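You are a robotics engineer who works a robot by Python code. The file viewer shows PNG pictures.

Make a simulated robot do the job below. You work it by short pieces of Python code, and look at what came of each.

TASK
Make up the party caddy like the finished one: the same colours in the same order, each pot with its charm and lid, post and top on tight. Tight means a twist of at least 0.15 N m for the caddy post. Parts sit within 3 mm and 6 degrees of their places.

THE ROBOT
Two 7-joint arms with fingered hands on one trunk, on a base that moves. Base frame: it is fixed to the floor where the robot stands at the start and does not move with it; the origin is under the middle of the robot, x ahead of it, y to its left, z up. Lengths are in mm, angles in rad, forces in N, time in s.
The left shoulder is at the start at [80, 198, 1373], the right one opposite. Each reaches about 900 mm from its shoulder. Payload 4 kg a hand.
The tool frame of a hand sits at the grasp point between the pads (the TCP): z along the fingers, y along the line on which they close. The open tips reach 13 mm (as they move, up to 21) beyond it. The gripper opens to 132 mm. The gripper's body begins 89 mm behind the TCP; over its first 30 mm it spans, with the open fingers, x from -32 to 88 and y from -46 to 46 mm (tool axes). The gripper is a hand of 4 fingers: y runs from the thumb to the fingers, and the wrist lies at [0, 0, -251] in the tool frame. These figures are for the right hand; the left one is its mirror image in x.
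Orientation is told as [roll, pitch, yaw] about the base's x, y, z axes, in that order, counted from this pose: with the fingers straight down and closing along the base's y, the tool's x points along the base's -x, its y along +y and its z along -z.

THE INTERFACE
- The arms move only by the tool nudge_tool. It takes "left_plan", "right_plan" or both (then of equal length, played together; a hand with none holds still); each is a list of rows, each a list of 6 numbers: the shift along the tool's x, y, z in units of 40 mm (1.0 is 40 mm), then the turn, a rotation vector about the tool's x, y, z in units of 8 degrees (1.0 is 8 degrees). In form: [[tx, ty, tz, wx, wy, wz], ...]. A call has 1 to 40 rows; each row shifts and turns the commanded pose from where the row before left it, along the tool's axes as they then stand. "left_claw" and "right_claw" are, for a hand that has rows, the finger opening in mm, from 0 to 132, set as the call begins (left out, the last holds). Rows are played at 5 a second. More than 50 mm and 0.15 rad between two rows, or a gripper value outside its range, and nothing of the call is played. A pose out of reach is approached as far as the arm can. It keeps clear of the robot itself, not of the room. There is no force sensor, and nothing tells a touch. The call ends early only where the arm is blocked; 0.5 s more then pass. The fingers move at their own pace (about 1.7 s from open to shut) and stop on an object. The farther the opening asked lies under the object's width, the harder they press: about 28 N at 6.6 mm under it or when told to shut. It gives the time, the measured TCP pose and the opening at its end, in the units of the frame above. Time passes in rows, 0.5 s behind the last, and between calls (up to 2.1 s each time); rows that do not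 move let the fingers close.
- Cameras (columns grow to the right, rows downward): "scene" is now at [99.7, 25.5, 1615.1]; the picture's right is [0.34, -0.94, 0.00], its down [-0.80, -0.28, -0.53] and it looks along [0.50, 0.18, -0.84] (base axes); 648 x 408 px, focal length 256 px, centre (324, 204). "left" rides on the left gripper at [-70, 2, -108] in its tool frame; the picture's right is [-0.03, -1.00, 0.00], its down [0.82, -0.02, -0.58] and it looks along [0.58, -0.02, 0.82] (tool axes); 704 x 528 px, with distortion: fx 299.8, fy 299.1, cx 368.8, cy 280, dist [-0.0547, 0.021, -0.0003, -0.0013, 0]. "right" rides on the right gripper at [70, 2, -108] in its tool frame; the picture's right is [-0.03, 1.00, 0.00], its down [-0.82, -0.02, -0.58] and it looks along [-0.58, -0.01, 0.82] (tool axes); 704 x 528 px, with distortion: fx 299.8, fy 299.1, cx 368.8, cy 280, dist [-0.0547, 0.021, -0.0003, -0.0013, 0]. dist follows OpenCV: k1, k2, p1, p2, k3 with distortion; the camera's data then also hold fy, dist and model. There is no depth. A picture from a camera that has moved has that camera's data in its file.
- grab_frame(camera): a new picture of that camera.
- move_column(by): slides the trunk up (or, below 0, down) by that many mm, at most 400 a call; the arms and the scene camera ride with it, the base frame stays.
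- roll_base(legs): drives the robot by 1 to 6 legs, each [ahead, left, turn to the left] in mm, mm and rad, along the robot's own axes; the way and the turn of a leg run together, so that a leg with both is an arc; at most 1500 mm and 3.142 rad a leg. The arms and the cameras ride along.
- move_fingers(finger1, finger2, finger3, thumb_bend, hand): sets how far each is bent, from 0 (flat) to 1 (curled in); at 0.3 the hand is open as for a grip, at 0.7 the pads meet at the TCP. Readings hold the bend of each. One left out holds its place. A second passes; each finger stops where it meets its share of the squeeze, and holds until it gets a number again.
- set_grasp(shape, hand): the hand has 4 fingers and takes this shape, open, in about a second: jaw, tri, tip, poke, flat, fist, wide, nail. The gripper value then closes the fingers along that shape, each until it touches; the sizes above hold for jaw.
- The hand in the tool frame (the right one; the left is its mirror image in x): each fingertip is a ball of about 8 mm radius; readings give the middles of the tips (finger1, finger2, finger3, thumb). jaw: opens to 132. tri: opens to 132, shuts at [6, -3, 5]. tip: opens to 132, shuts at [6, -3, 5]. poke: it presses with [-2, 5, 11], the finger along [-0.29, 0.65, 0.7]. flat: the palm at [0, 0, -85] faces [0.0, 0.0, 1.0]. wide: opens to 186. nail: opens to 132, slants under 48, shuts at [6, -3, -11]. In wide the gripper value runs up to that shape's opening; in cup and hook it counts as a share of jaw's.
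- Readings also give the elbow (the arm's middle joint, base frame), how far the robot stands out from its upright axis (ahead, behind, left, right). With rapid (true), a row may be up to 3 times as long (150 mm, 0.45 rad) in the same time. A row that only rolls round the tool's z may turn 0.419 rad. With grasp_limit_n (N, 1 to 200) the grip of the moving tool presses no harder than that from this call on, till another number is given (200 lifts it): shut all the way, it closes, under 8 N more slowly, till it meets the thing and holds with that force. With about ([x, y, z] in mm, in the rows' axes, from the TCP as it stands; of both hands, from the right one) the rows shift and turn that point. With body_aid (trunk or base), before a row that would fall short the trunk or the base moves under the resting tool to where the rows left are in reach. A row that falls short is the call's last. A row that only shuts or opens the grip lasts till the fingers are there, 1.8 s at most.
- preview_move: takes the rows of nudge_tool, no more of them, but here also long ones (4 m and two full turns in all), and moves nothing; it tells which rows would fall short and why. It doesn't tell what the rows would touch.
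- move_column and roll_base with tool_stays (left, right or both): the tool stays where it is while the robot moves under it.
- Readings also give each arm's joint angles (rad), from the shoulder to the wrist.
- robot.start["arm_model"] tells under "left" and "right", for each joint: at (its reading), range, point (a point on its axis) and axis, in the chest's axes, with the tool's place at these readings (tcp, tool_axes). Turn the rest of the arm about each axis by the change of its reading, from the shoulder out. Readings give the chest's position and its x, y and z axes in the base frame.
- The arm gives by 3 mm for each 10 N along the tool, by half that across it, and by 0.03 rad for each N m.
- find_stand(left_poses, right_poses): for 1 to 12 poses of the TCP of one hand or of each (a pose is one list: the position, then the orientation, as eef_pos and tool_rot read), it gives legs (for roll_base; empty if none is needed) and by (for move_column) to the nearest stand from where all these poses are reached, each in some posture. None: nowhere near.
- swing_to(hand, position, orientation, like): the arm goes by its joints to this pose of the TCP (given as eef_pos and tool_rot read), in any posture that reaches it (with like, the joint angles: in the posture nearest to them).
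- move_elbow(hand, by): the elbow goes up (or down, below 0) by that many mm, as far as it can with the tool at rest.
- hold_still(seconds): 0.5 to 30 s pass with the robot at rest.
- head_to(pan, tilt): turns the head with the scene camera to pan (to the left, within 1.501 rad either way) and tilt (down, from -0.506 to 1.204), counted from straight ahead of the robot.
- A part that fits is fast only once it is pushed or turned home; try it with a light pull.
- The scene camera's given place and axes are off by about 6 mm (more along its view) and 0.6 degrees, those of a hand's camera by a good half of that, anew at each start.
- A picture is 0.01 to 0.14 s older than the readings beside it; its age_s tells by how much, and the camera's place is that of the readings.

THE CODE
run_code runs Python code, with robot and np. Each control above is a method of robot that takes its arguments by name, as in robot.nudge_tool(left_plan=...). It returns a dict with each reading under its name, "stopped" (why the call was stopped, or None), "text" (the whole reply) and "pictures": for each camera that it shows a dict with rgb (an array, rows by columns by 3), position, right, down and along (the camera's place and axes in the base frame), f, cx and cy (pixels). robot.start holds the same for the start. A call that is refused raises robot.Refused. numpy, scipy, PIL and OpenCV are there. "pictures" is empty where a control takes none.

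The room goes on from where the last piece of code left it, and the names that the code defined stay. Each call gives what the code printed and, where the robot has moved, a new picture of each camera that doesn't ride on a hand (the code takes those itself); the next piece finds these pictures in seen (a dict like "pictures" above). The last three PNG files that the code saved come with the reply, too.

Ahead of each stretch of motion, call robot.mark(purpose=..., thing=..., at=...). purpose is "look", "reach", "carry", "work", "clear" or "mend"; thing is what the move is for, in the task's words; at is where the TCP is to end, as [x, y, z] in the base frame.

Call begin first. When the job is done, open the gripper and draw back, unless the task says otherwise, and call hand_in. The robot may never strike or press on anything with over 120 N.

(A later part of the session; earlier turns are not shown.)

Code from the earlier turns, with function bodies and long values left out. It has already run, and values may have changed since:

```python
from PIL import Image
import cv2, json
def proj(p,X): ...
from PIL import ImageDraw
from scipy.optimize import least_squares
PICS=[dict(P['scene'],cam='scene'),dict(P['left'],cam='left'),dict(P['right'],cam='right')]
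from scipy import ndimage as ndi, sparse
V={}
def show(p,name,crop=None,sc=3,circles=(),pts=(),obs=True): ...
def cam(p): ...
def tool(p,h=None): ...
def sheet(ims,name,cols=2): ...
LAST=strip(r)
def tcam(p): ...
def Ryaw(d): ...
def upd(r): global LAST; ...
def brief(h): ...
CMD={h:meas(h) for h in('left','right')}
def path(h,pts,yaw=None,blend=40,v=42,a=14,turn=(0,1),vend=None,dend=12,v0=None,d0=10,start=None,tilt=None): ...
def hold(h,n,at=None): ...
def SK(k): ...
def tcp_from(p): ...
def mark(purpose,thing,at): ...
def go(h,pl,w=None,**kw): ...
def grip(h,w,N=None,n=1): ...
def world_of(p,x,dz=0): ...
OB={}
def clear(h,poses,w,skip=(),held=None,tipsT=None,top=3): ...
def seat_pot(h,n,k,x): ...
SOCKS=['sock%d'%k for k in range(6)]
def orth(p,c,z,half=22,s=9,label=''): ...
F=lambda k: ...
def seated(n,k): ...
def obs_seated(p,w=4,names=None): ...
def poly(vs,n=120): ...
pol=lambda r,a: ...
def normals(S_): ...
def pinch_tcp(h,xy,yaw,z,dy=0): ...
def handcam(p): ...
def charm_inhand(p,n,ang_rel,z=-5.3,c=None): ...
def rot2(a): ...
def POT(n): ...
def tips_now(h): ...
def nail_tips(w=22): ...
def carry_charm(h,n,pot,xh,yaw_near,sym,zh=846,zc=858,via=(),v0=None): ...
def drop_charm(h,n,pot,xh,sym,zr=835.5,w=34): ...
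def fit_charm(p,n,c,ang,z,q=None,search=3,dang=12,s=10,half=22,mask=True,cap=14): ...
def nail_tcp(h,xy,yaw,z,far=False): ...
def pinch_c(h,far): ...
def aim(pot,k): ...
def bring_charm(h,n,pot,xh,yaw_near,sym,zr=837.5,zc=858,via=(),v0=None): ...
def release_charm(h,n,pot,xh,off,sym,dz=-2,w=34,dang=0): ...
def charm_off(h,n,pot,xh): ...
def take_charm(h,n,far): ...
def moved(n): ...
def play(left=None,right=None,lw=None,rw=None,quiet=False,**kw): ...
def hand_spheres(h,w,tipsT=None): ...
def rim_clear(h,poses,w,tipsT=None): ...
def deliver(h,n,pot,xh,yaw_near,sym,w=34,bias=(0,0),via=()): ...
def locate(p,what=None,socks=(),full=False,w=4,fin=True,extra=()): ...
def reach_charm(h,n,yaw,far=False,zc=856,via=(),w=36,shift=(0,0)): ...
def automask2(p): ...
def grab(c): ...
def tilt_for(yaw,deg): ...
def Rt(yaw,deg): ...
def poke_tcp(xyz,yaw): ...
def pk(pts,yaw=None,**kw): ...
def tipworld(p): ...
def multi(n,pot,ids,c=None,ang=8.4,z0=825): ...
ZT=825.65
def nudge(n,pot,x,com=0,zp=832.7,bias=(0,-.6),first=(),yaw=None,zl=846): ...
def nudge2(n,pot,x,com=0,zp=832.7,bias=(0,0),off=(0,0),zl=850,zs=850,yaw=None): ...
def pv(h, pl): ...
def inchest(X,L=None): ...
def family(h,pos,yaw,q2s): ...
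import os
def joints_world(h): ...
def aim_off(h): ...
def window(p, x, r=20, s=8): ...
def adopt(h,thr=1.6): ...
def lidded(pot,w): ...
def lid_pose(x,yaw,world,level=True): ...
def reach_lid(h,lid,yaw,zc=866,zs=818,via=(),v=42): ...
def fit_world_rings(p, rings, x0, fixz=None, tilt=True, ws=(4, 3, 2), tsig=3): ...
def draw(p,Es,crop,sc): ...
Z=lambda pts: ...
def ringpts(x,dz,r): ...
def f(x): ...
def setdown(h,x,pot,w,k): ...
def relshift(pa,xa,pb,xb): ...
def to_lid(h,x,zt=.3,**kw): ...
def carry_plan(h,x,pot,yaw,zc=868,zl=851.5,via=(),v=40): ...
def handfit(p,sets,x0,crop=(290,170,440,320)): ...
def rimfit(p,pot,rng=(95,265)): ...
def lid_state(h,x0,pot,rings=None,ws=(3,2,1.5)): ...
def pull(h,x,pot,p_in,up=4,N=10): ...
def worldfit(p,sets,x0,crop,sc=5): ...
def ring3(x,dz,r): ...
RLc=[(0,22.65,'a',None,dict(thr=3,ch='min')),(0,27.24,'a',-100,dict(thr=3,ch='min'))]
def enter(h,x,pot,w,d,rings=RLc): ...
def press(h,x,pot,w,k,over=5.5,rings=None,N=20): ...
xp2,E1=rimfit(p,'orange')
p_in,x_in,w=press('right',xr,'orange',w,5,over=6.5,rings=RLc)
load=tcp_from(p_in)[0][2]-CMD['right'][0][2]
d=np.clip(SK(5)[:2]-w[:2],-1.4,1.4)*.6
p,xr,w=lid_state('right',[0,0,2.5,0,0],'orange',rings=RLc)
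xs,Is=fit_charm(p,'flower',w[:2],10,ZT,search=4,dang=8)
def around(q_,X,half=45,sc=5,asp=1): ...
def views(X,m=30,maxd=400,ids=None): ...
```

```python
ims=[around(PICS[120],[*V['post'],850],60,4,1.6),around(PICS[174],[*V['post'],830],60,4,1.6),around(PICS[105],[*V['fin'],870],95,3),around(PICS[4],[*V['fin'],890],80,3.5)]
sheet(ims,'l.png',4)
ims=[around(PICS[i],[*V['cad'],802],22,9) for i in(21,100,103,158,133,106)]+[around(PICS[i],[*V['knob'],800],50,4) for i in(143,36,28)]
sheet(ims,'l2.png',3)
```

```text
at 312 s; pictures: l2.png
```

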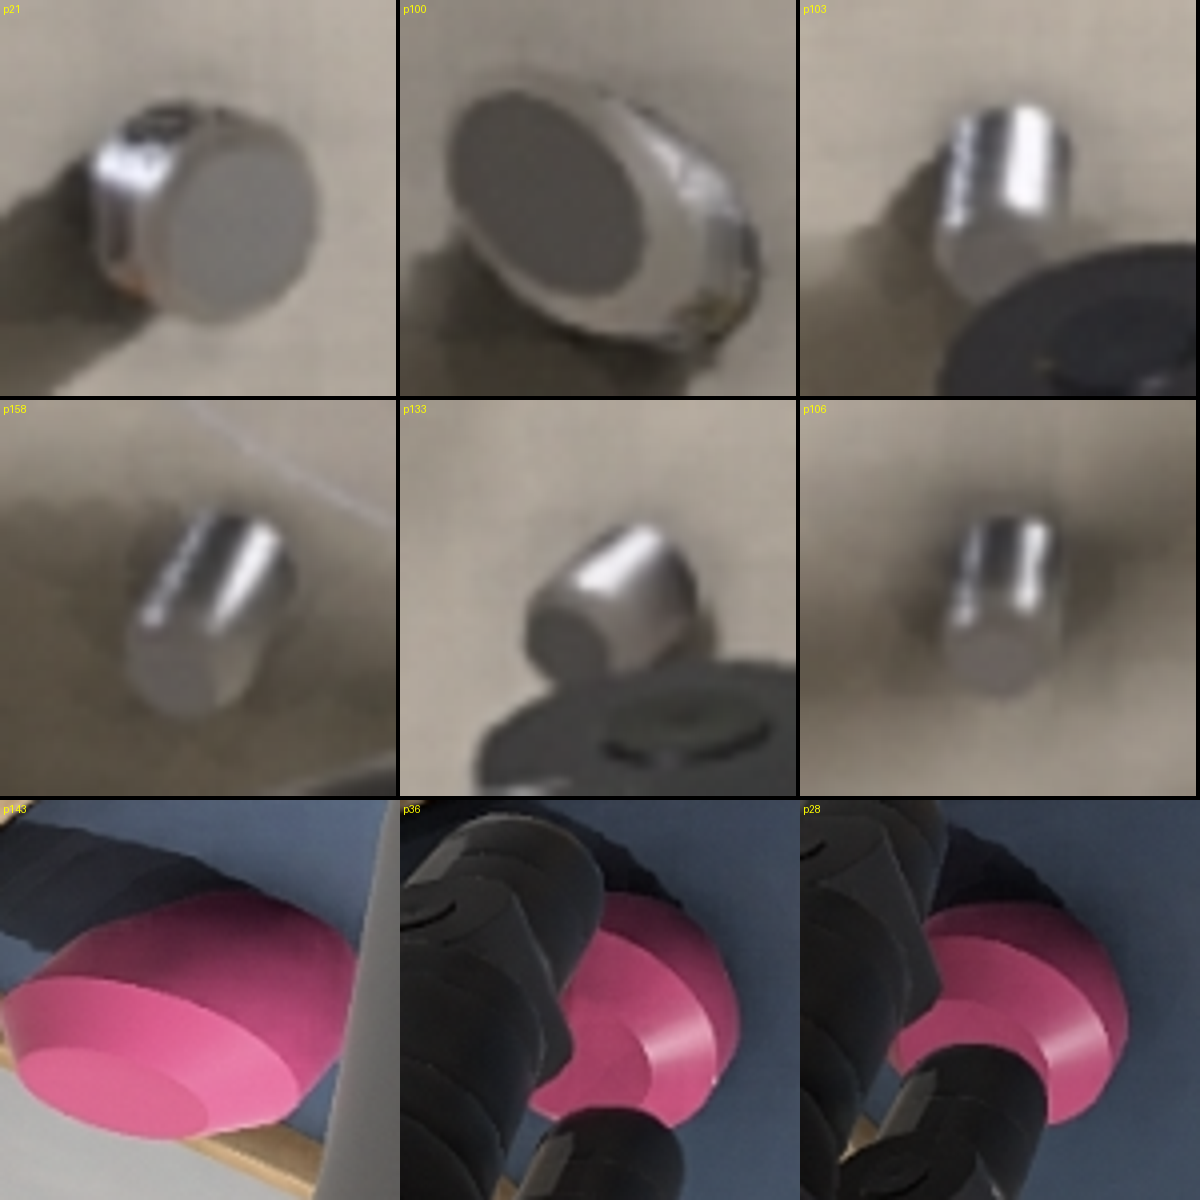

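View /tmp/l.png

```text
The path /tmp/l.png does not exist. Please provide a valid path.
```

```python
print(os.getcwd())
ims=[around(PICS[120],[*V['post'],850],60,4,1.6),around(PICS[174],[*V['post'],830],60,4,1.6),around(PICS[105],[*V['fin'],870],95,3),around(PICS[4],[*V['fin'],890],80,3.5)]
sheet(ims,'post_a.png',2)
```

```text
/workdir/runs/start0
at 312 s; pictures: post_a.png
```

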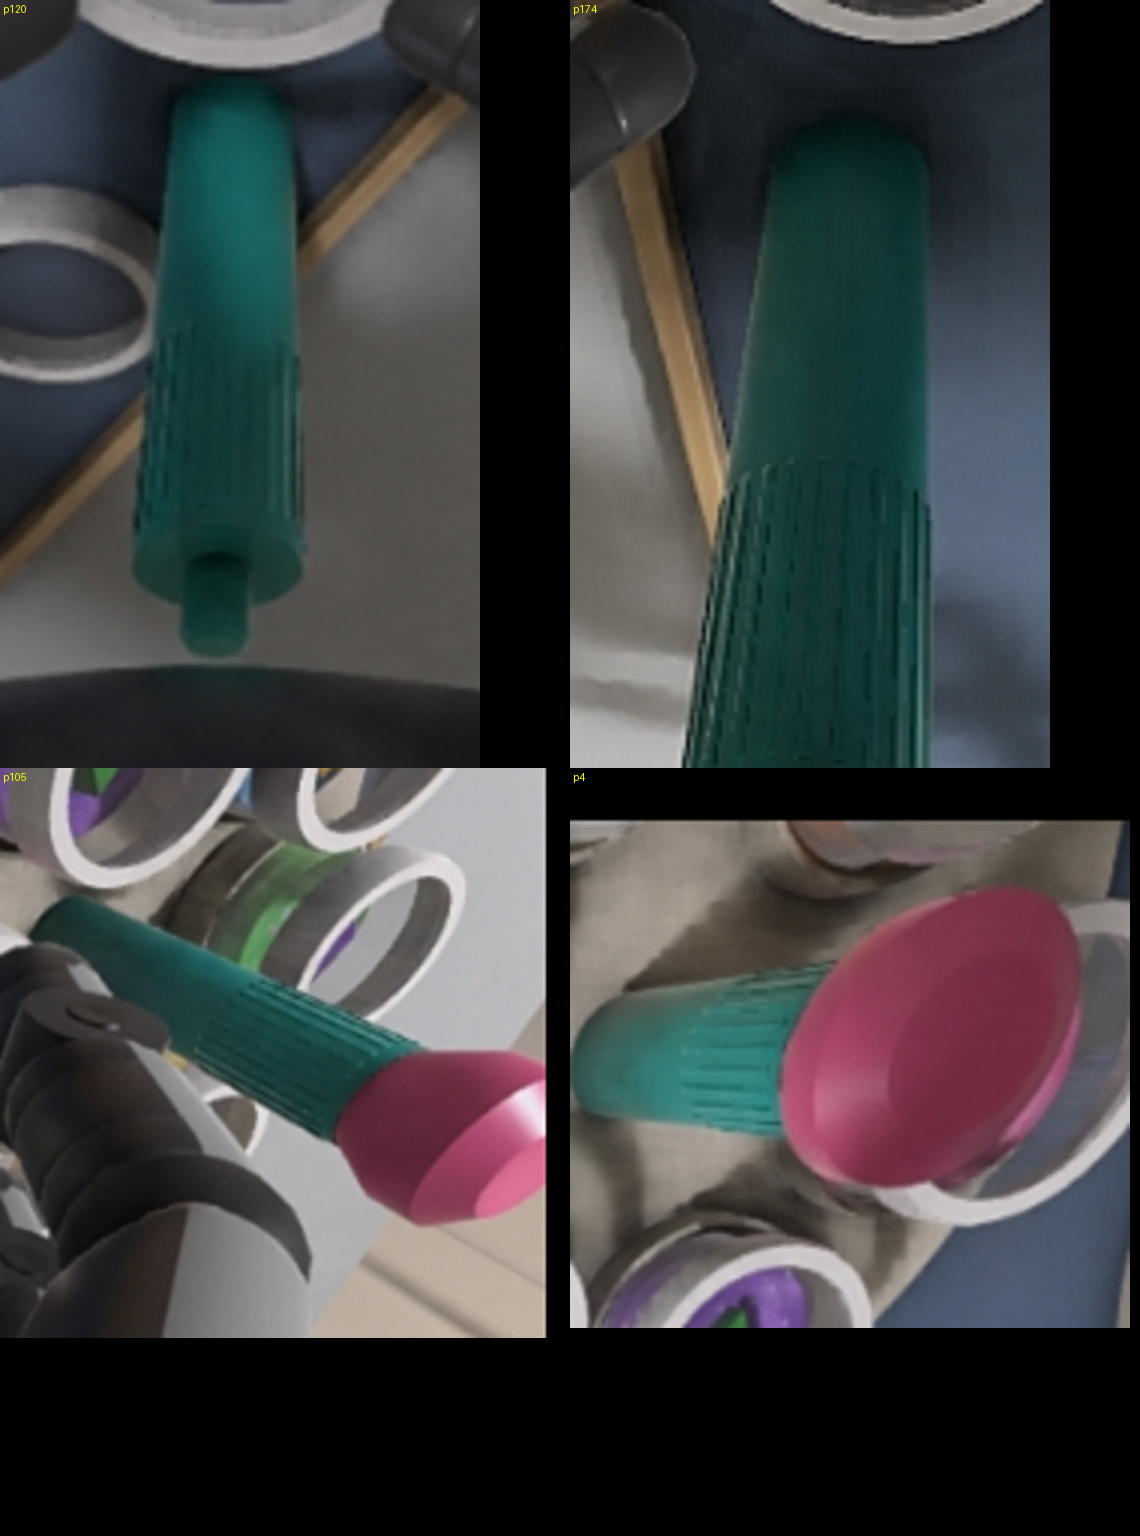

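```python
def teal(p):
    I=p['rgb'].astype(np.float32);return 255*(I[...,1]-I[...,0]+.6*(I[...,1]-I[...,2]))/(I.sum(2)+40)
def pinkc(p):
    I=p['rgb'].astype(np.float32);return 255*(I[...,0]-I[...,1])/(I.sum(2)+40)
def prof_edges(img,uv,nr,w=3,sign=-1,thr=3,sig=.7,mask=None):
    s=np.arange(-w-3,w+3.01,.2);tn=np.stack([-nr[:,1],nr[:,0]],1);pr=0
    for k in(-.8,0,.8):
        pts=uv[:,None,:]+s[None,:,None]*nr[:,None,:]+k*tn[:,None,:];pr=pr+ndi.map_coordinates(img,[pts[...,1],pts[...,0]],order=1,mode='nearest')/3
    f=ndi.gaussian_filter1d(pr,sig/.2,axis=1,order=1)/.2;f=abs(f) if sign==0 else f*sign
    k=np.where(abs(s)<=w+1e-6,f,-1e9).argmax(1);ar=np.arange(len(uv));a,b,c=f[ar,k-1],f[ar,k],f[ar,k+1]
    ok=(b>thr)&(b>=a)&(b>=c)&(uv[:,0]>4)&(uv[:,0]<700)&(uv[:,1]>4)&(uv[:,1]<524);m=uv+(s[k]+.1*(a-c)/np.minimum(a-2*b+c,-1e-9))[:,None]*nr
    if mask is not None:
        mi=np.clip(m.round().astype(int),0,[703,527]);ok&=~mask[mi[:,1],mi[:,0]]
    return m,ok
def sil(q,base,ax,prof,n=10):
    # silhouette points of a turned shape: prof = [(h0,r0,h1,r1),...] cone pieces; returns uv and outward normals
    U=[];Nn=[]
    v=q['position']-base;hc=v@ax;v=v-hc*ax;D=np.linalg.norm(v);e1=v/D;e2=np.cross(ax,e1)
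    for h0,r0,h1,r1 in prof:
        k=(r1-r0)/(h1-h0);cphi=np.clip((r0+k*(hc-h0))/D,-1,1);sphi=np.sqrt(1-cphi**2);h=np.linspace(h0,h1,n);r=r0+k*(h-h0)
        for sg in(1,-1):
            d=cphi*e1+sg*sphi*e2;X=base+h[:,None]*ax+r[:,None]*d;uv=proj(q,X);t=proj(q,X+(ax+k*d)*.5)-uv;nr=np.stack([t[:,1],-t[:,0]],1);nr/=np.linalg.norm(nr,axis=1)[:,None]
            nr*=np.sign(((proj(q,X+d*.5)-uv)*nr).sum(1))[:,None];U.append(uv);Nn.append(nr)
    return np.concatenate(U),np.concatenate(Nn)
def arc(q,base,ax,h,r,a0,a1,step=8):
    v=q['position']-base;v=v-(v@ax)*ax;e1=v/np.linalg.norm(v);e2=np.cross(ax,e1);th=np.radians(np.arange(a0,a1+.1,step))
    F=lambda th,r:base+h*ax+r*(np.cos(th)[:,None]*e1+np.sin(th)[:,None]*e2)
    uv=proj(q,F(th,r));t=proj(q,F(th+.01,r))-uv;nr=np.stack([t[:,1],-t[:,0]],1);nr/=np.linalg.norm(nr,axis=1)[:,None];nr*=np.sign(((proj(q,F(th,r+.3))-uv)*nr).sum(1))[:,None]
    return uv,nr
def shapefit(items,x0,prior=None,ws=(5,3,2),name=None,half=60,sc=4):
    # items: (picture, image, sign, threshold, function x -> (uv,normals))
    x=np.array(x0,float)
    for w_ in ws:
        M=[prof_edges(img,*fn(x),w_,sg,th,mask=p_.get('mask')) for p_,img,sg,th,fn in items];N_=[it[4](x)[1] for it in items]
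        f=lambda x:np.concatenate([((it[4](x)[0]-m)*nr).sum(1)[ok] for it,(m,ok),nr in zip(items,M,N_)]+([prior(x)] if prior else []))
        s=least_squares(f,x,loss='soft_l1',f_scale=.4);x=s.x
    sd=np.sqrt(np.diag(np.linalg.pinv(s.jac.T@s.jac)))*.5
    print('fit',x.round(2),'+-',sd.round(2),'med',np.median(abs(s.fun)).round(2),[int(ok.sum()) for m,ok in M])
    if name:
        ims=[]
        for p_ in {id(it[0]):it[0] for it in items}.values():
            U=np.concatenate([it[4](x)[0] for it in items if it[0] is p_]);Mm=np.concatenate([m[ok] for it,(m,ok) in zip(items,M) if it[0] is p_]);c=((U.min(0)+U.max(0))/2).astype(int);hf=int(max((U.max(0)-U.min(0)).max()/2+12,20));crop=(c[0]-hf,c[1]-hf,c[0]+hf,c[1]+hf)
            im=draw(p_,[],crop,500/(2*hf));d=ImageDraw.Draw(im);T=lambda uv:(uv+.5-np.array(crop[:2]))*500/(2*hf)
            for a,b in T(U): d.ellipse([a-2,b-2,a+2,b+2],outline=(0,255,255))
            for a,b in T(Mm): d.ellipse([a-1,b-1,a+1,b+1],fill=(255,0,0))
            d.text((3,3),'p%d'%p_['id'],fill=(255,255,0));ims.append(im)
        sheet(ims,name,min(3,len(ims)))
    return x
Zax=np.array([0,0,1.])
items=[]
for i in(120,174,177,114,145):
    p_=PICS[i];q=cam(p_);img=teal(p_);B=lambda x:np.r_[x[:2],788]
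    items.append((p_,img,-1,4,lambda x,q=q:sil(q,B(x),Zax,[(6,x[2],50,x[2])])))
    items.append((p_,img,-1,4,lambda x,q=q:sil(q,B(x),Zax,[(60,x[3],88,x[3])])))
    if i==120:
        items.append((p_,img,-1,4,lambda x,q=q:sil(q,B(x),Zax,[(x[4]+7,x[5],x[6]-3,x[5])],4)))
        items.append((p_,img,-1,4,lambda x,q=q:tuple(np.concatenate(z) for z in zip(arc(q,B(x),Zax,x[4],x[3],100,145),arc(q,B(x),Zax,x[4],x[3],215,260)))))
        items.append((p_,img,-1,4,lambda x,q=q:arc(q,B(x),Zax,x[6],x[5]-.5,130,230,20)))
xpost=shapefit(items,[754.8,281.7,11,11.3,92,4.3,104],name='post_b.png')
```

```text
fit [751.42 282.31  11.83  10.82  95.09   5.62 104.6 ] +- [0.07 0.07 0.06 0.07 0.21 0.15 0.21] med 0.4 [19, 13, 4, 9, 5, 20, 15, 19, 12, 20, 4, 10, 0]
at 312 s; pictures: post_b.png
```

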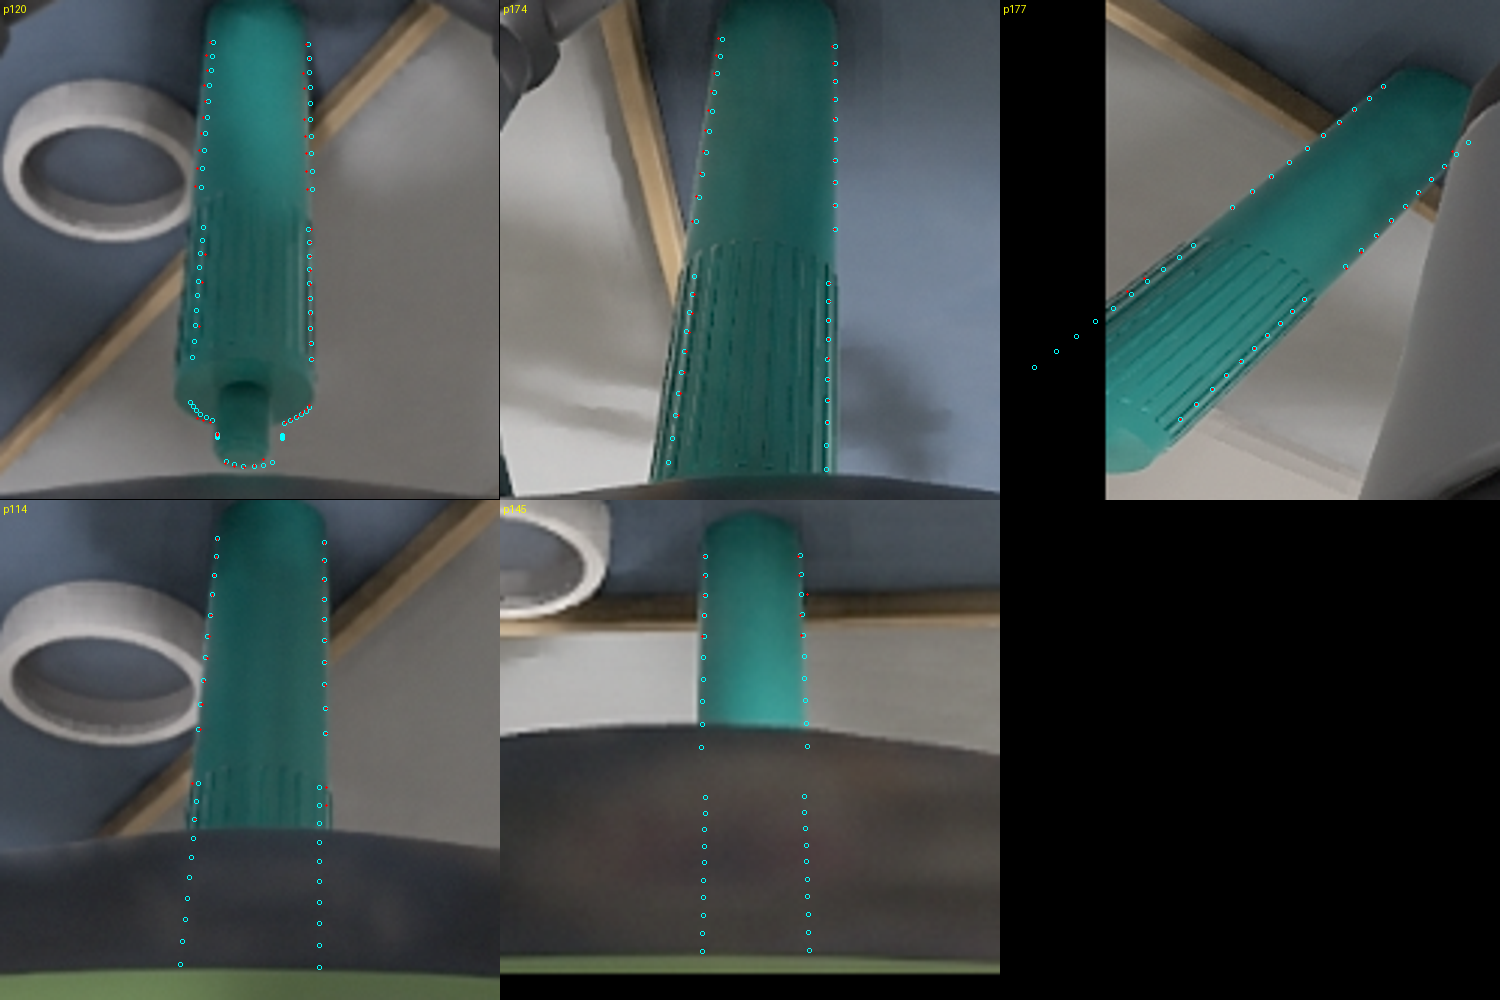

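```python
V['post'][:]=[751.3,282.3];OB['post']=(751.3,282.3,13,893)
mark('reach','post',[*V['post'],869])
upd(robot.set_grasp(shape='tri',hand='left'));brief('left');print(LAST['left_bend'])
CAD=V['cad'].copy();az=np.radians(308.4);er=np.array([np.cos(az),np.sin(az)])
HOLD=np.r_[CAD+er*(99+102),791]
plR=path('right',[[*CMD['right'][0][:2],868],[*HOLD[:2],868],HOLD-[0,0,4]],38.4,blend=[(15,30),30],turn=(20,-40))
print(HOLD,pv('right',plR))
def postTCP(xy,z,yaw,c=(-6,-3)): return np.r_[np.array(xy)-(Ryaw(yaw)@[*c,0])[:2],z]
for y0 in(-84,-75):
    pl=path('left',[[740,300,915],postTCP(V['post'],915,y0),postTCP(V['post'],869,y0)],y0)
    print(y0,pv('left',pl))
```

```text
left t=312.9 pos [650.3 530.2 880. ] err [0.3 0.2 0. ] rpy [ -0.11   0.   -83.94] rerr [-0.01  0.11  0.06] w 124.1 q [0.12 0.49 0.31 1.07 2.24 2.38 2.06] chest z 1316.8
   tips [[-17.6, 73.7, 4.5], [18.6, 72.0, 5.6], [18.5, -73.2, 4.6], [-17.9, -73.4, 5.0]]
[0.3, 0.31, 0.31, 0.33]
[613.51 162.07 791.  ] ok
-84 left hand would fall short: row 9 (row 9: the arm would meet the other arm; short by 23.0 mm and 0.0 rad; the last pose is in reach with the trunk moved by -50.0 mm; with body_aid the robot looks for a place from which the rows are in reach)
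left 
-75 left hand would fall short: row 9, 10 (row 9: the arm would meet the other arm; short by 22.0 mm and 0.0 rad; the last pose is in reach with the trunk moved by -50.0 mm; with body_aid the robot looks for a place from which the rows are in reach)
left
at 313 s; pictures: scene
```

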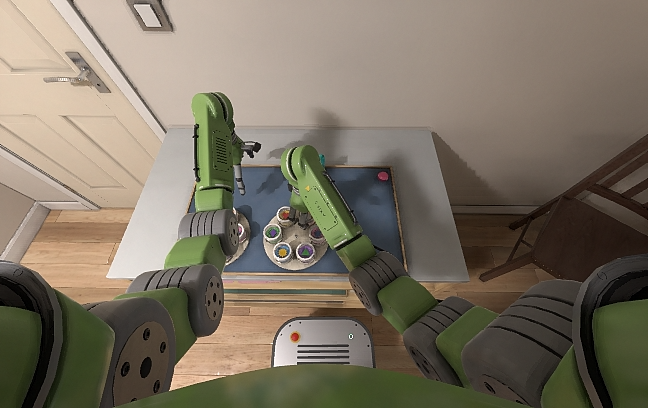

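```python
PC=(-18,0)
plR=path('right',[[*CMD['right'][0][:2],866],[*HOLD[:2],862],[*HOLD[:2],850]],38.4,blend=[(15,30),(30,8)],turn=(20,-10),v0=10,d0=12)
plL=hold('left',1)+path('left',[[735,330,918],postTCP(V['post'],918,-80,PC),postTCP(V['post'],910,-80,PC)],-80,blend=[80,(25,6)],vend=8,dend=8)
print(len(plR),len(plL),clear('right',plR,53,skip=SOCKS),clear('left',plL,100,skip=SOCKS))
mark('reach','post',postTCP(V['post'],863,-80,PC))
play(left=plL,right=plR,lw=52);adopt('left');adopt('right')
pl_=grab('left');pr_=grab('right');locate(pr_,extra=obs_seated(pr_))
sheet([show(pl_,None,(0,0,704,528),1,obs=False),show(pr_,None,(0,0,704,528),1)],'post_c.png')
```

```text
8 11 [('orange', 1.2), ('pink', 4.6), ('yellow', 8.0)] [('post', 38.6), ('fin5', 51.1), ('finplate', 79.5)]
left t=316.2 pos [747.6 300.7 910.5] err [-0.57  0.67  0.5 ] rpy [  0.29   0.06 -80.27] rerr [ 0.11 -0.27 -0.27] w 51.9 q [-0.29  0.98  0.01  0.71  2.43  2.09  2.73] chest z 1316.6
   tips [[-18.0, 34.2, 4.6], [18.0, 34.3, 5.0], [17.8, -33.7, 4.8], [-18.1, -33.8, 5.1]]
right t=316.2 pos [613.6 161.4 851. ] err [ 0.09 -0.67  1.  ] rpy [ 0.11 -0.17 38.45] rerr [ 0.2  -0.06  0.05] w 54.3 q [-0.24  0.07  0.56  1.29  2.19  2.46  0.35] chest z 1316.6
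   tips [[18.1, 34.5, 4.8], [-18.1, 35.6, 5.0], [-17.8, -33.2, 5.1], [19.0, -33.7, 5.9]]
pic 183 corr [-0.92  0.56 -0.17 -1.82  0.02 -1.6 ] +- [0.34 0.34 0.38] n 113 med|r| 0.16
at 316 s; pictures: scene, post_c.png
```

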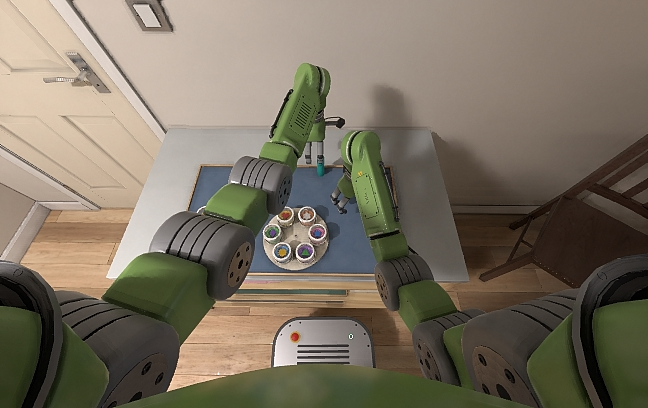

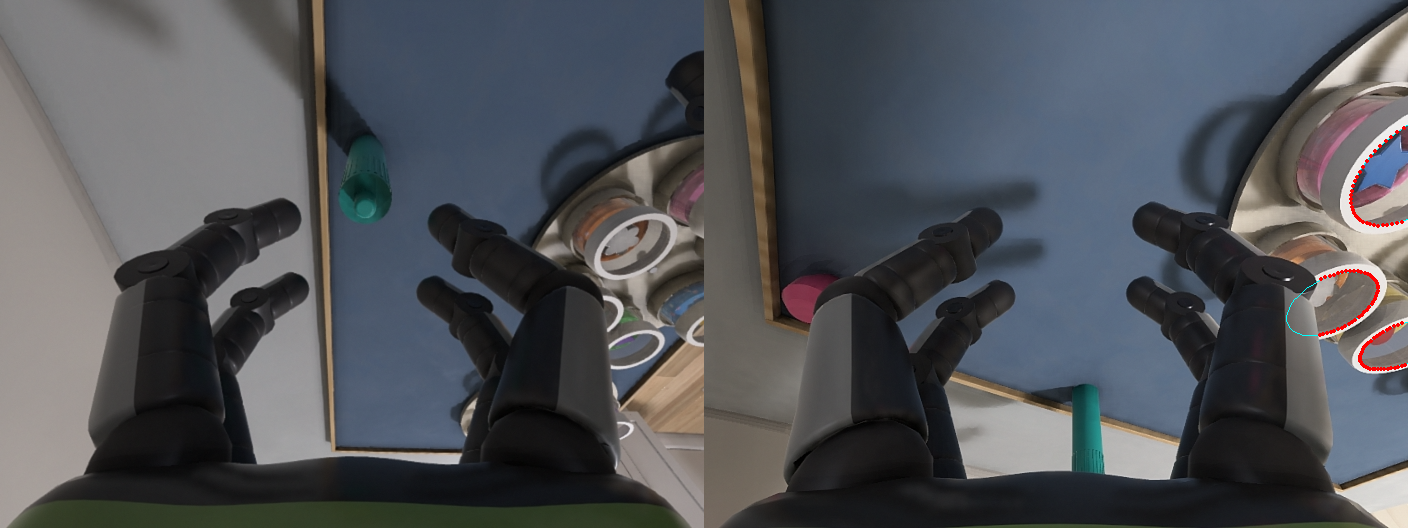

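```python
def redc(p): return p['rgb'][...,0].astype(np.float32)
def tealb(p):
    I=p['rgb'].astype(np.float32);return 100*(I[...,1]-I[...,0])/(I[...,1]+I[...,0]+10)
im=show(pl_,None,(325,125,410,235),7,obs=False);im2=Image.fromarray(np.clip(tealb(pl_)*4,0,255).astype(np.uint8)).crop((325,125,410,235)).resize(im.size,Image.BICUBIC).convert('RGB')
im3=Image.fromarray((255*(pl_['rgb']/255.)**.5).astype(np.uint8)).crop((325,125,410,235)).resize(im.size,Image.BICUBIC)
sheet([im3,im2],'post_d.png')
```

```text
at 316 s; pictures: post_d.png
```

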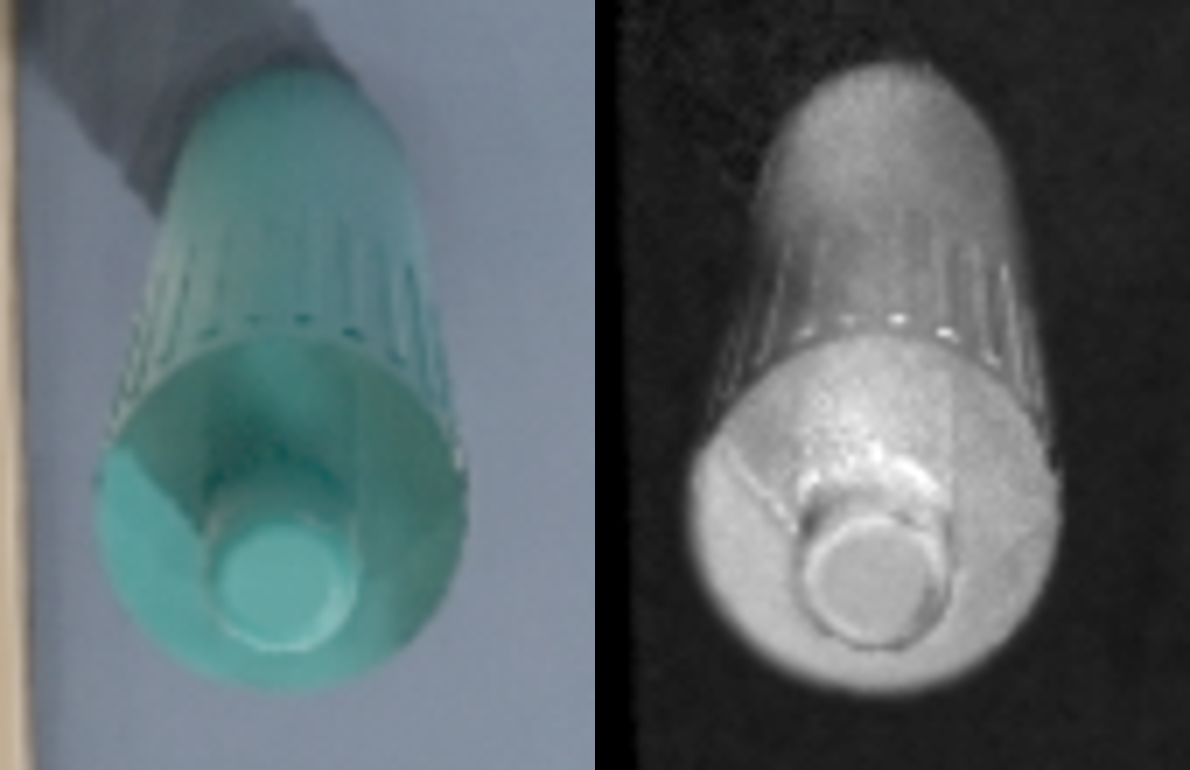

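```python
locate(pl_,extra=obs_seated(pl_))
def cat(*a): return tuple(np.concatenate(z) for z in zip(*a))
q=cam(pl_);R_=redc(pl_);B=lambda x:np.r_[x[:2],788]
items=[(pl_,R_,1,2,lambda x,q=q:arc(q,B(x),Zax,x[3],x[2],95,265)),
       (pl_,tealb(pl_),1,1.5,lambda x,q=q:arc(q,B(x),Zax,x[3],x[2],-70,70)[:1]+(-arc(q,B(x),Zax,x[3],x[2],-70,70)[1],)),
       (pl_,R_,1,2,lambda x,q=q:arc(q,B(x),Zax,0,x[2],-50,50,10))]
for i in(174,177,183,114):
    p_=PICS[i];q=cam(p_);items.append((p_,redc(p_),1,2,lambda x,q=q:sil(q,B(x),Zax,[(15,x[2],48,x[2])])))
xpost=shapefit(items,[751.3,282.3,12.2,95],ws=(4,3,2),name='post_e.png')
t,R=tcp_from(pl_);print('TCP',t,t-CMD['left'][0],'post top in tool',R.T@(np.r_[xpost[:2],788+xpost[3]]-t))
```

```text
pic 182 corr [-0.12 -0.28 -0.22  0.28  0.17 -0.3 ] +- [0.54 0.47 0.6 ] n 72 med|r| 0.05
fit [751.52 282.15  12.04  96.64] +- [0.05 0.09 0.04 0.31] med 0.43 [22, 18, 6, 20, 20, 20, 20]
TCP [748.08 301.05 910.98] [-0.09  1.03  0.98] post top in tool [-19.25   0.14  26.32]
at 316 s; pictures: post_e.png
```

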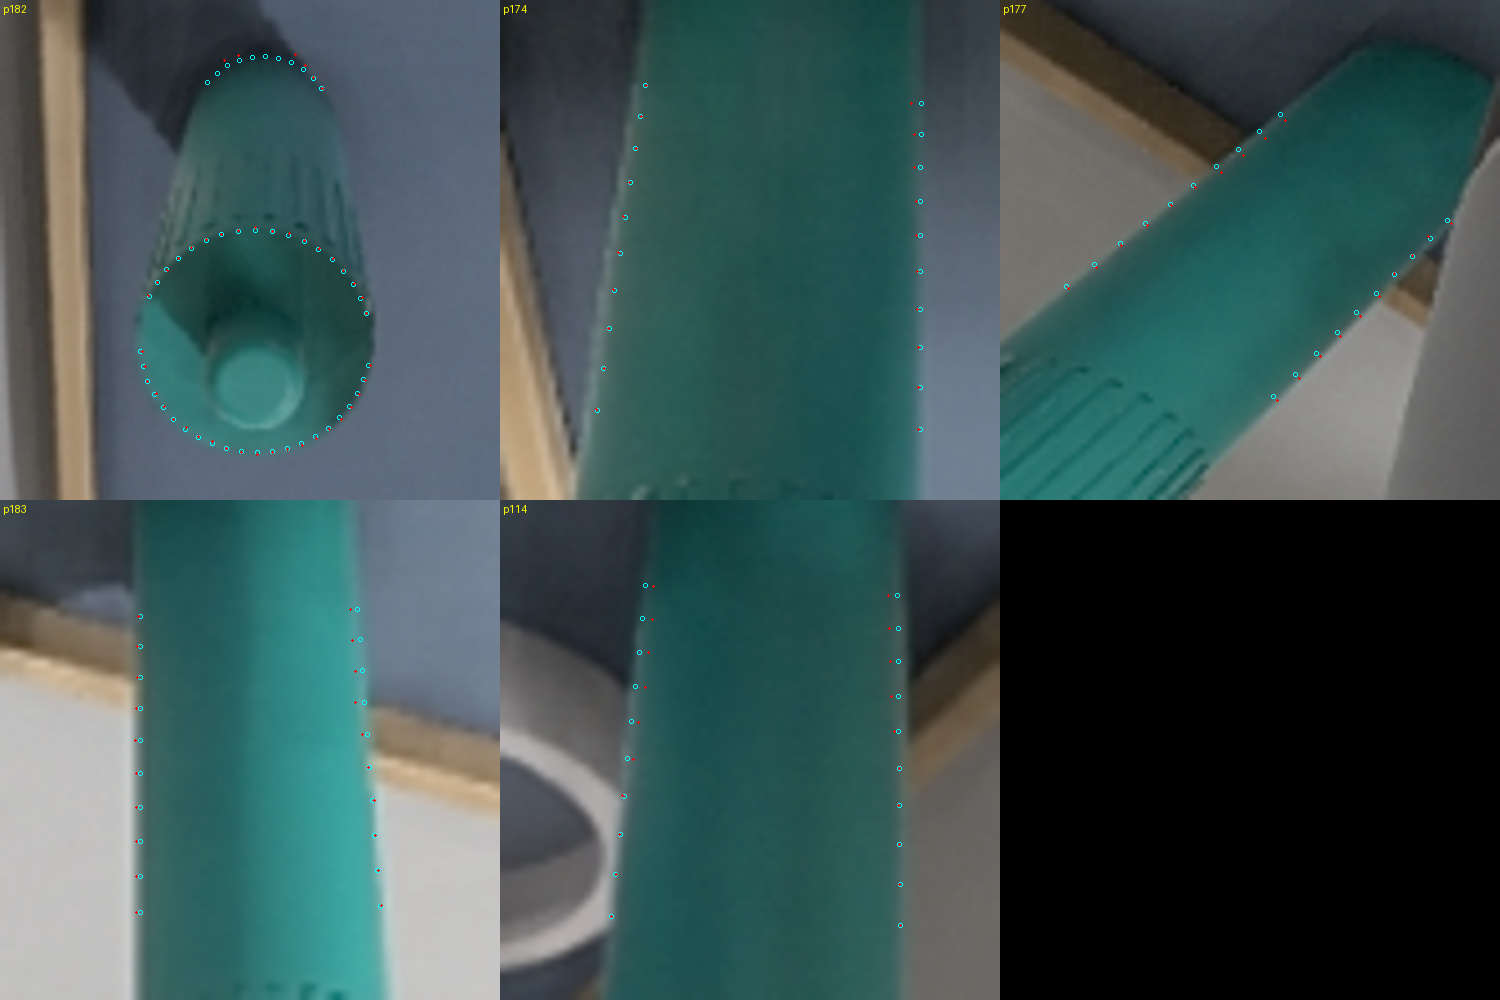

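```python
mark('reach','caddy plate, to hold it',HOLD)
upd(robot.set_grasp(shape='wide',hand='right'));brief('right')
t,R=CMD['left']
plL=path('left',[t+R@[-1.05,.1,8],t+R@[-1.05,.1,47]],blend=5,v=14,a=6,vend=5,dend=6)
TR=np.array(LAST['right_fingertips']);yt=TR[:2,1].mean();zt=TR[:2,2].mean()
HOLD=np.r_[CAD+er*(99+yt),795.9+8+zt];print(HOLD)
plR=path('right',[HOLD+[0,0,20],HOLD+[0,0,6]],v=14,a=6,vend=6,dend=8)
print([np.round(HOLD+Ryaw(38.4)@x,1) for x in TR])
mark('reach','post',plL[-1][0])
play(left=plL,right=plR);adopt('left');adopt('right')
pl_=grab('left');pr_=grab('right');locate(pr_,extra=obs_seated(pr_))
t,R=tcp_from(pr_);T_=np.array(pr_['st']['right_fingertips'])@R.T+t;print(t-CMD['right'][0],T_.round(1),[[round(np.hypot(*(x[:2]-SK(k)[:2])),1) for k in(4,5)]+[round(np.hypot(*(x[:2]-CAD)),1)] for x in T_[:2]])
sheet([show(pl_,None,(0,0,704,528),1,obs=False),show(pr_,None,(0,0,704,528),1)],'post_c.png')
```

```text
right t=317.1 pos [613.6 161.4 851. ] err [ 0.09 -0.67  1.  ] rpy [ 0.11 -0.17 38.45] rerr [ 0.2  -0.06  0.05] w 153.3 q [-0.24  0.07  0.56  1.29  2.19  2.46  0.35] chest z 1316.6
   tips [[17.7, 101.1, -11.9], [-18.5, 101.9, -11.3], [-17.8, -101.0, -13.1], [19.5, -96.8, -8.9]]
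[613.2  162.46 792.3 ]
[array([536.5, 230.7, 804.2]), array([564.4, 253.8, 803.6]), array([689.9,  94.4, 805.4]), array([658. ,  74.5, 801.2])]
left t=318.9 pos [749.3 299.6 861.6] err [ 0.84  0.59 -1.4 ] rpy [  0.17   0.06 -80.27] rerr [ 0.09 -0.16 -0.27] w 52.0 q [-0.29  1.07 -0.12  0.56  2.56  1.83  2.87] chest z 1316.6
   tips [[-18.0, 34.2, 4.6], [18.0, 34.3, 5.0], [17.8, -33.7, 4.8], [-18.1, -33.8, 5.1]]
right t=318.9 pos [614.5 160.6 797.3] err [ 1.3  -1.86 -1.  ] rpy [ 0.   -0.17 38.45] rerr [ 0.11 -0.13  0.05] w 186.3 q [-0.24  0.11  0.4   1.27  2.35  2.22  0.51] chest z 1316.6
   tips [[18.0, 102.4, -13.2], [-18.0, 102.3, -13.5], [-18.3, -102.2, -13.2], [18.7, -101.2, -13.8]]
Traceback (most recent call last):
  File "code165", line 11, in <module>
    pl_=grab('left');pr_=grab('right');locate(pr_,extra=obs_seated(pr_))
                                       ~~~~~~^^^^^^^^^^^^^^^^^^^^^^^^^^^
  File "code58", line 6, in locate
    rr=np.concatenate([res(OBS[k])*OBS[k]['sd'] for k in ks])
ValueError: need at least one array to concatenate
at 319 s; pictures: scene
```

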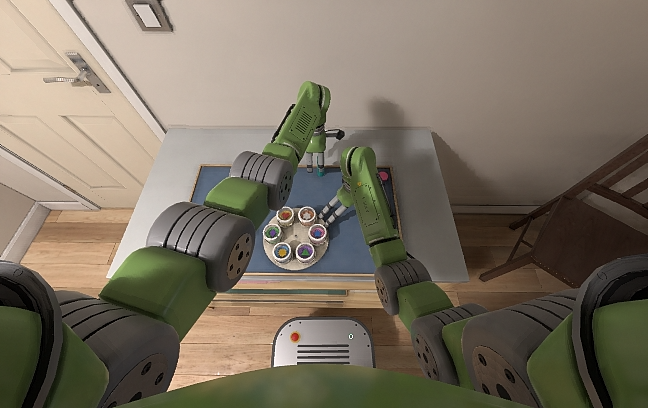

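```python
t,R=tool(pr_);T_=np.array(pr_['st']['right_fingertips'])@R.T+t;print(t-CMD['right'][0],T_.round(1),[[round(np.hypot(*(x[:2]-SK(k)[:2])),1) for k in(4,5)]+[round(np.hypot(*(x[:2]-CAD)),1)] for x in T_[:2]])
sheet([show(pl_,None,(0,0,704,528),1,obs=False),show(pr_,None,(0,0,704,528),1,obs=False,circles=[np.r_[CAD,795.9,105.2]]),show(pl_,None,(300,130,430,290),4,obs=False),show(pr_,None,(500,130,704,330),3.2,obs=False,circles=[np.r_[CAD,795.9,105.2]])],'post_c.png')
```

```text
[ 1.3  -1.86 -1.  ] [[536.7 229.6 810.4]
 [565.  251.9 810.9]
 [692.3  91.9 810.6]
 [662.7  69.7 811. ]] [[np.float64(43.1), np.float64(66.4), np.float64(102.0)], [np.float64(66.1), np.float64(43.4), np.float64(102.0)]]
at 319 s; pictures: post_c.png
```

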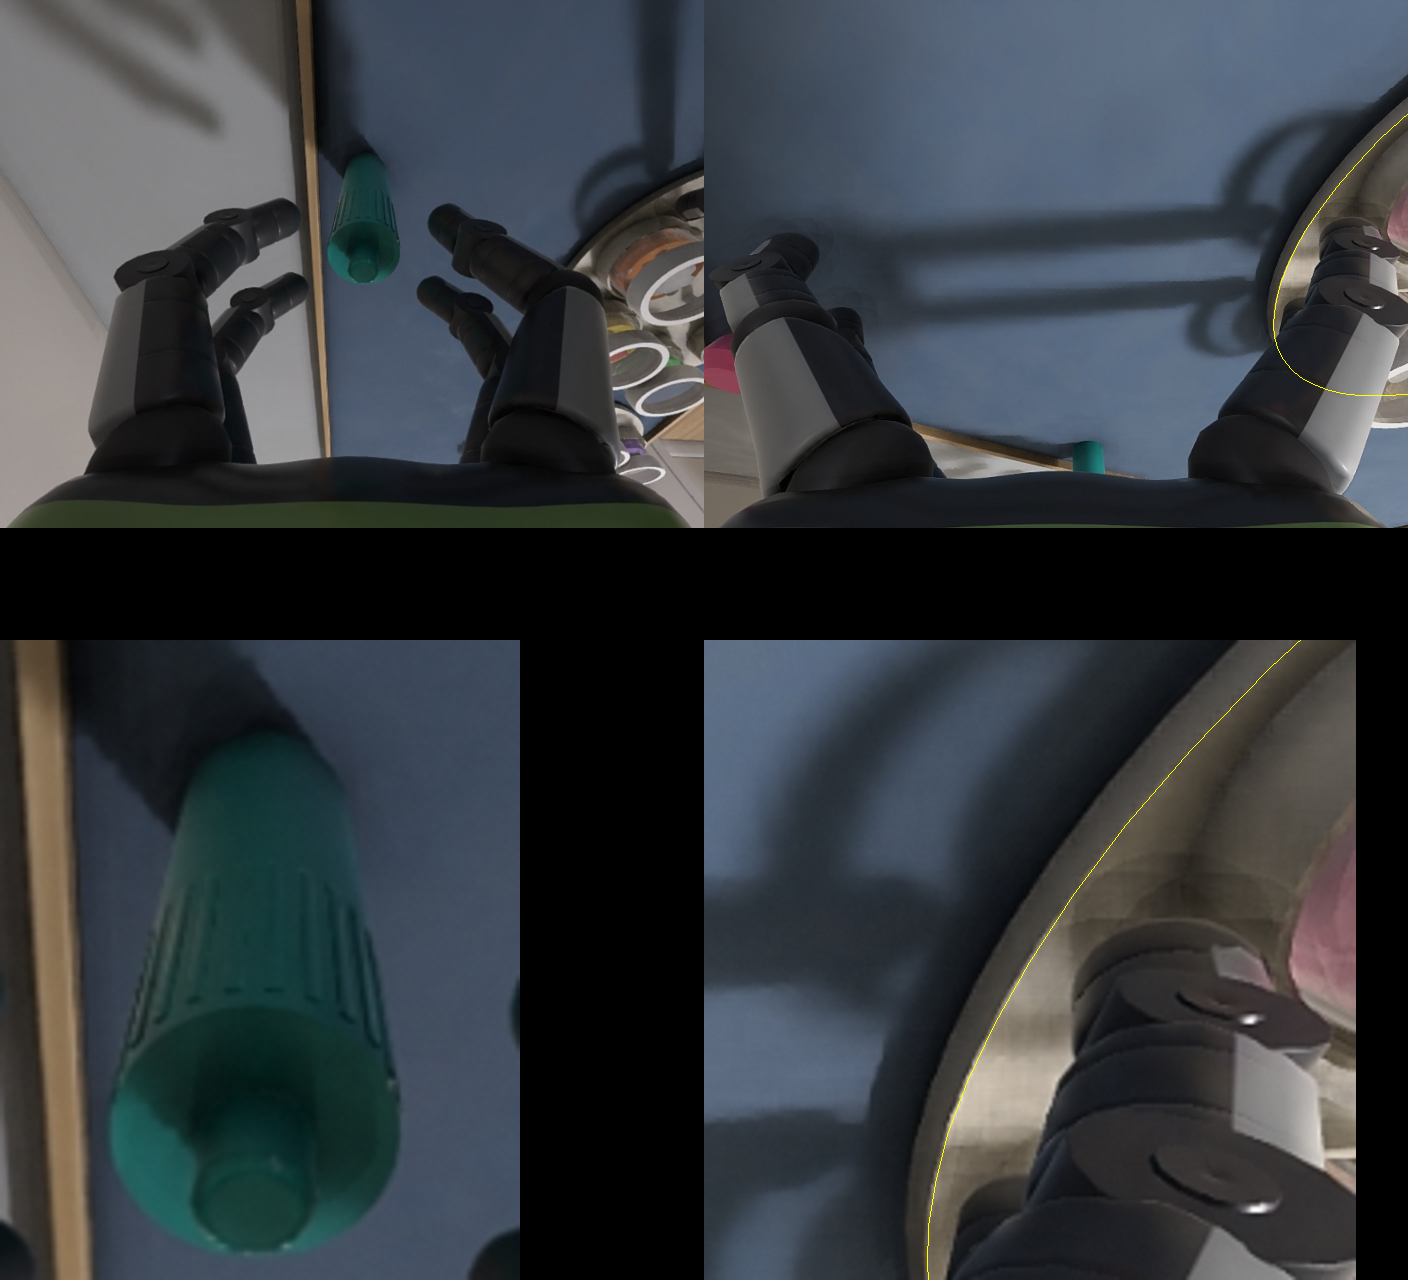

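```python
HP=96.
def post_ax(x): return cv2.Rodrigues(np.radians([x[3],x[4],0.]))[0]@[0,0,-1.]   # points up the post, tool frame
def post_foot(x): return x[:3]-HP*post_ax(x)
def postfit(p,x0,name='post_e.png',ws=(4,3,2),foot=True,tsig=5):
    q=tcam(p);R_=redc(p);Tb=tealb(p);G=p['rgb'].astype(np.float32).mean(2)
    F=lambda x:(q,post_foot(x),post_ax(x))
    items=[(p,R_,1,1.5,lambda x:arc(*F(x),HP,12,100,260,6)),
           (p,G,0,.8,lambda x:arc(*F(x),HP,12,-70,70,7)),
           (p,R_,1,1.5,lambda x:sil(*F(x),[(3,12,40,12)],10))]
    if foot: items.append((p,Tb,-1,2,lambda x:arc(*F(x),0,12,-60,60,8)))
    mk=p.pop('mask',None)
    try: x=shapefit(items,x0,prior=lambda x:x[3:]/tsig,ws=ws,name=name)
    finally: p['mask']=mk
    print('post: at pinch',(x[:3]-post_ax(x)*(5-x[2])).round(2),'foot',post_foot(x).round(2))
    return x
xq=postfit(pl_,[-18.2,0,-21.5,0,0])
t,R=tool(pl_);print('foot world',t+R@post_foot(xq),'true tilt',np.degrees((R.T@[0,0,1])[:2]))
```

```text
fit [-18.49  -0.18 -22.63  -0.23   0.32] +- [0.16 0.06 0.25 0.09 0.09] med 0.32 [26, 18, 13, 16]
post: at pinch [-18.34  -0.07   5.  ] foot [-17.96   0.21  73.36]
foot world [752.75 282.04 788.22] true tilt [0.06 0.17]
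at 319 s; pictures: post_e.png
```

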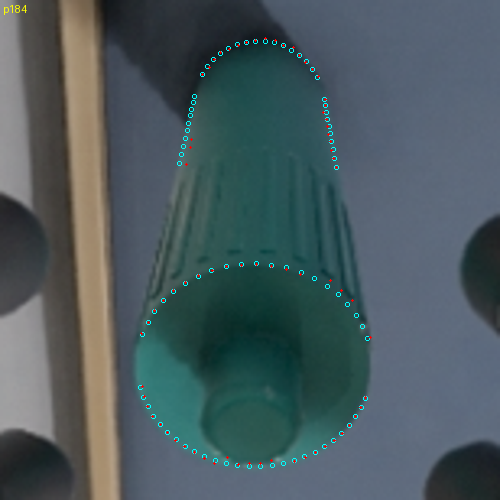

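```python
grip('left',0,20)
pl_=grab('left');xq=postfit(pl_,xq,name=None)
print(LAST['left_bend'])
sheet([show(pl_,None,(260,130,480,350),3.5,obs=False)],'post_c.png',1)
```

```text
left t=320.6 pos [749.2 299.7 861.5] err [ 0.74  0.69 -1.5 ] rpy [  0.17   0.06 -80.27] rerr [ 0.09 -0.16 -0.27] w 18.1 q [-0.29  1.07 -0.12  0.56  2.56  1.83  2.87] chest z 1316.6
   tips [[-17.7, 20.5, 4.8], [18.3, 11.9, 4.8], [18.2, -13.6, 4.8], [-17.9, -19.5, 5.9]]
fit [-18.27   0.03 -21.78  -0.25   0.18] +- [0.21 0.09 0.35 0.1  0.11] med 0.52 [23, 18, 15, 16]
post: at pinch [-18.18   0.15   5.  ] foot [-17.96   0.45  74.22]
[0.63, 0.67, 0.67, 0.63]
at 321 s; pictures: scene, post_c.png
```

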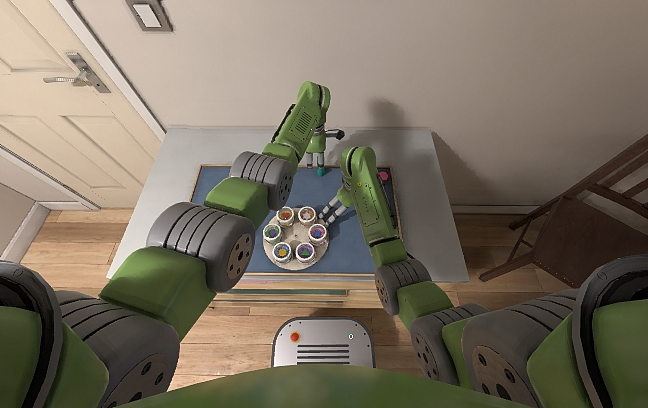

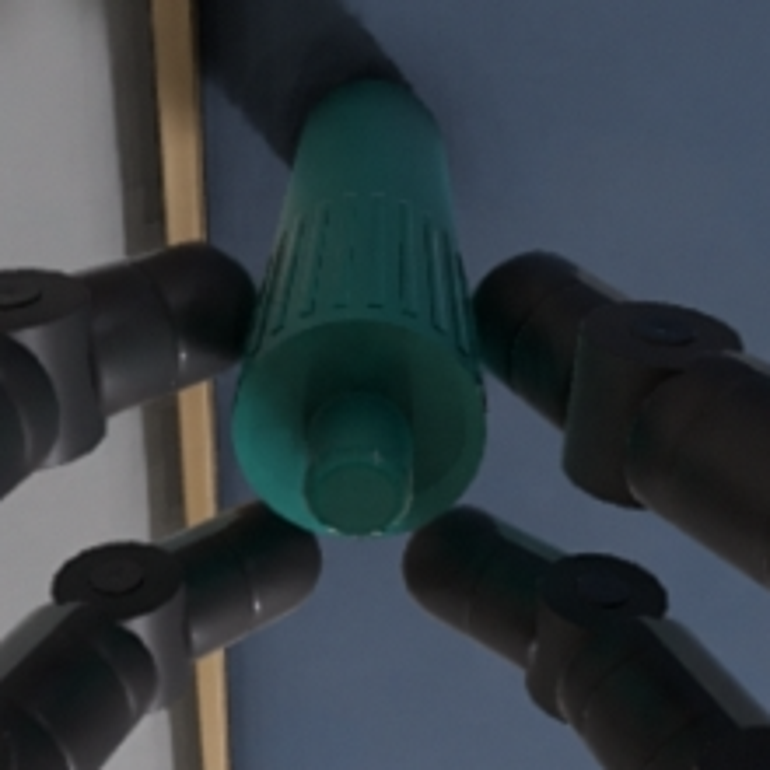

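```python
mark('work','caddy plate: hold it down',CMD['right'][0]+[0,0,-10])
t0=CMD['right'][0]
go('right',path('right',[t0+[*(-2*er),-3],t0+[*(-2*er),-10.5]],blend=2,v=3.5,a=3));adopt('right')
brief('left')
pl_=grab('left');xq=postfit(pl_,xq,name=None);pr_=grab('right')
t,R=tool(pr_);T_=np.array(pr_['st']['right_fingertips'])@R.T+t;print(t-CMD['right'][0],T_.round(1),[[round(float(np.hypot(*(x[:2]-SK(k)[:2]))),1) for k in(4,5)]+[round(float(np.hypot(*(x[:2]-CAD))),1)] for x in T_[:2]])
sheet([show(pl_,None,(260,130,480,350),3,obs=False),show(pr_,None,(500,130,704,330),3.2,obs=False,circles=[np.r_[CAD,795.9,105.2]])],'post_c.png')
```

```text
right t=321.8 pos [613.  163.9 789.7] err [ 1.04 -0.13  1.9 ] rpy [ 0.29 -0.23 38.5 ] rerr [ 0.37 -0.    0.1 ] w 186.3 q [-0.24  0.12  0.38  1.26  2.38  2.18  0.54] chest z 1316.7
   tips [[17.6, 103.8, -12.7], [-17.9, 102.9, -13.2], [-18.3, -102.2, -13.2], [18.7, -101.2, -13.8]]
left t=321.8 pos [749.  299.5 861.6] err [ 0.54  0.49 -1.4 ] rpy [  0.17   0.06 -80.27] rerr [ 0.09 -0.16 -0.27] w 13.0 q [-0.29  1.07 -0.12  0.57  2.56  1.83  2.87] chest z 1316.7
   tips [[-17.5, 18.3, 4.6], [17.3, 5.3, 4.3], [18.2, -5.0, 3.8], [-18.2, -17.0, 5.3]]
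fit [-17.41   0.75 -22.45   0.07  -0.15] +- [0.19 0.07 0.33 0.09 0.1 ] med 0.45 [20, 17, 14, 16]
post: at pinch [-17.48   0.72   5.  ] foot [-17.65   0.63  73.55]
[ 1.04 -0.13  1.9 ] [[534.6 234.1 802.8]
 [562.9 255.5 803.5]
 [690.9  95.2 802.5]
 [661.4  73.  802.9]] [[39.2, 62.7, 97.1], [64.3, 39.4, 98.1]]
at 322 s; pictures: scene, post_c.png
```

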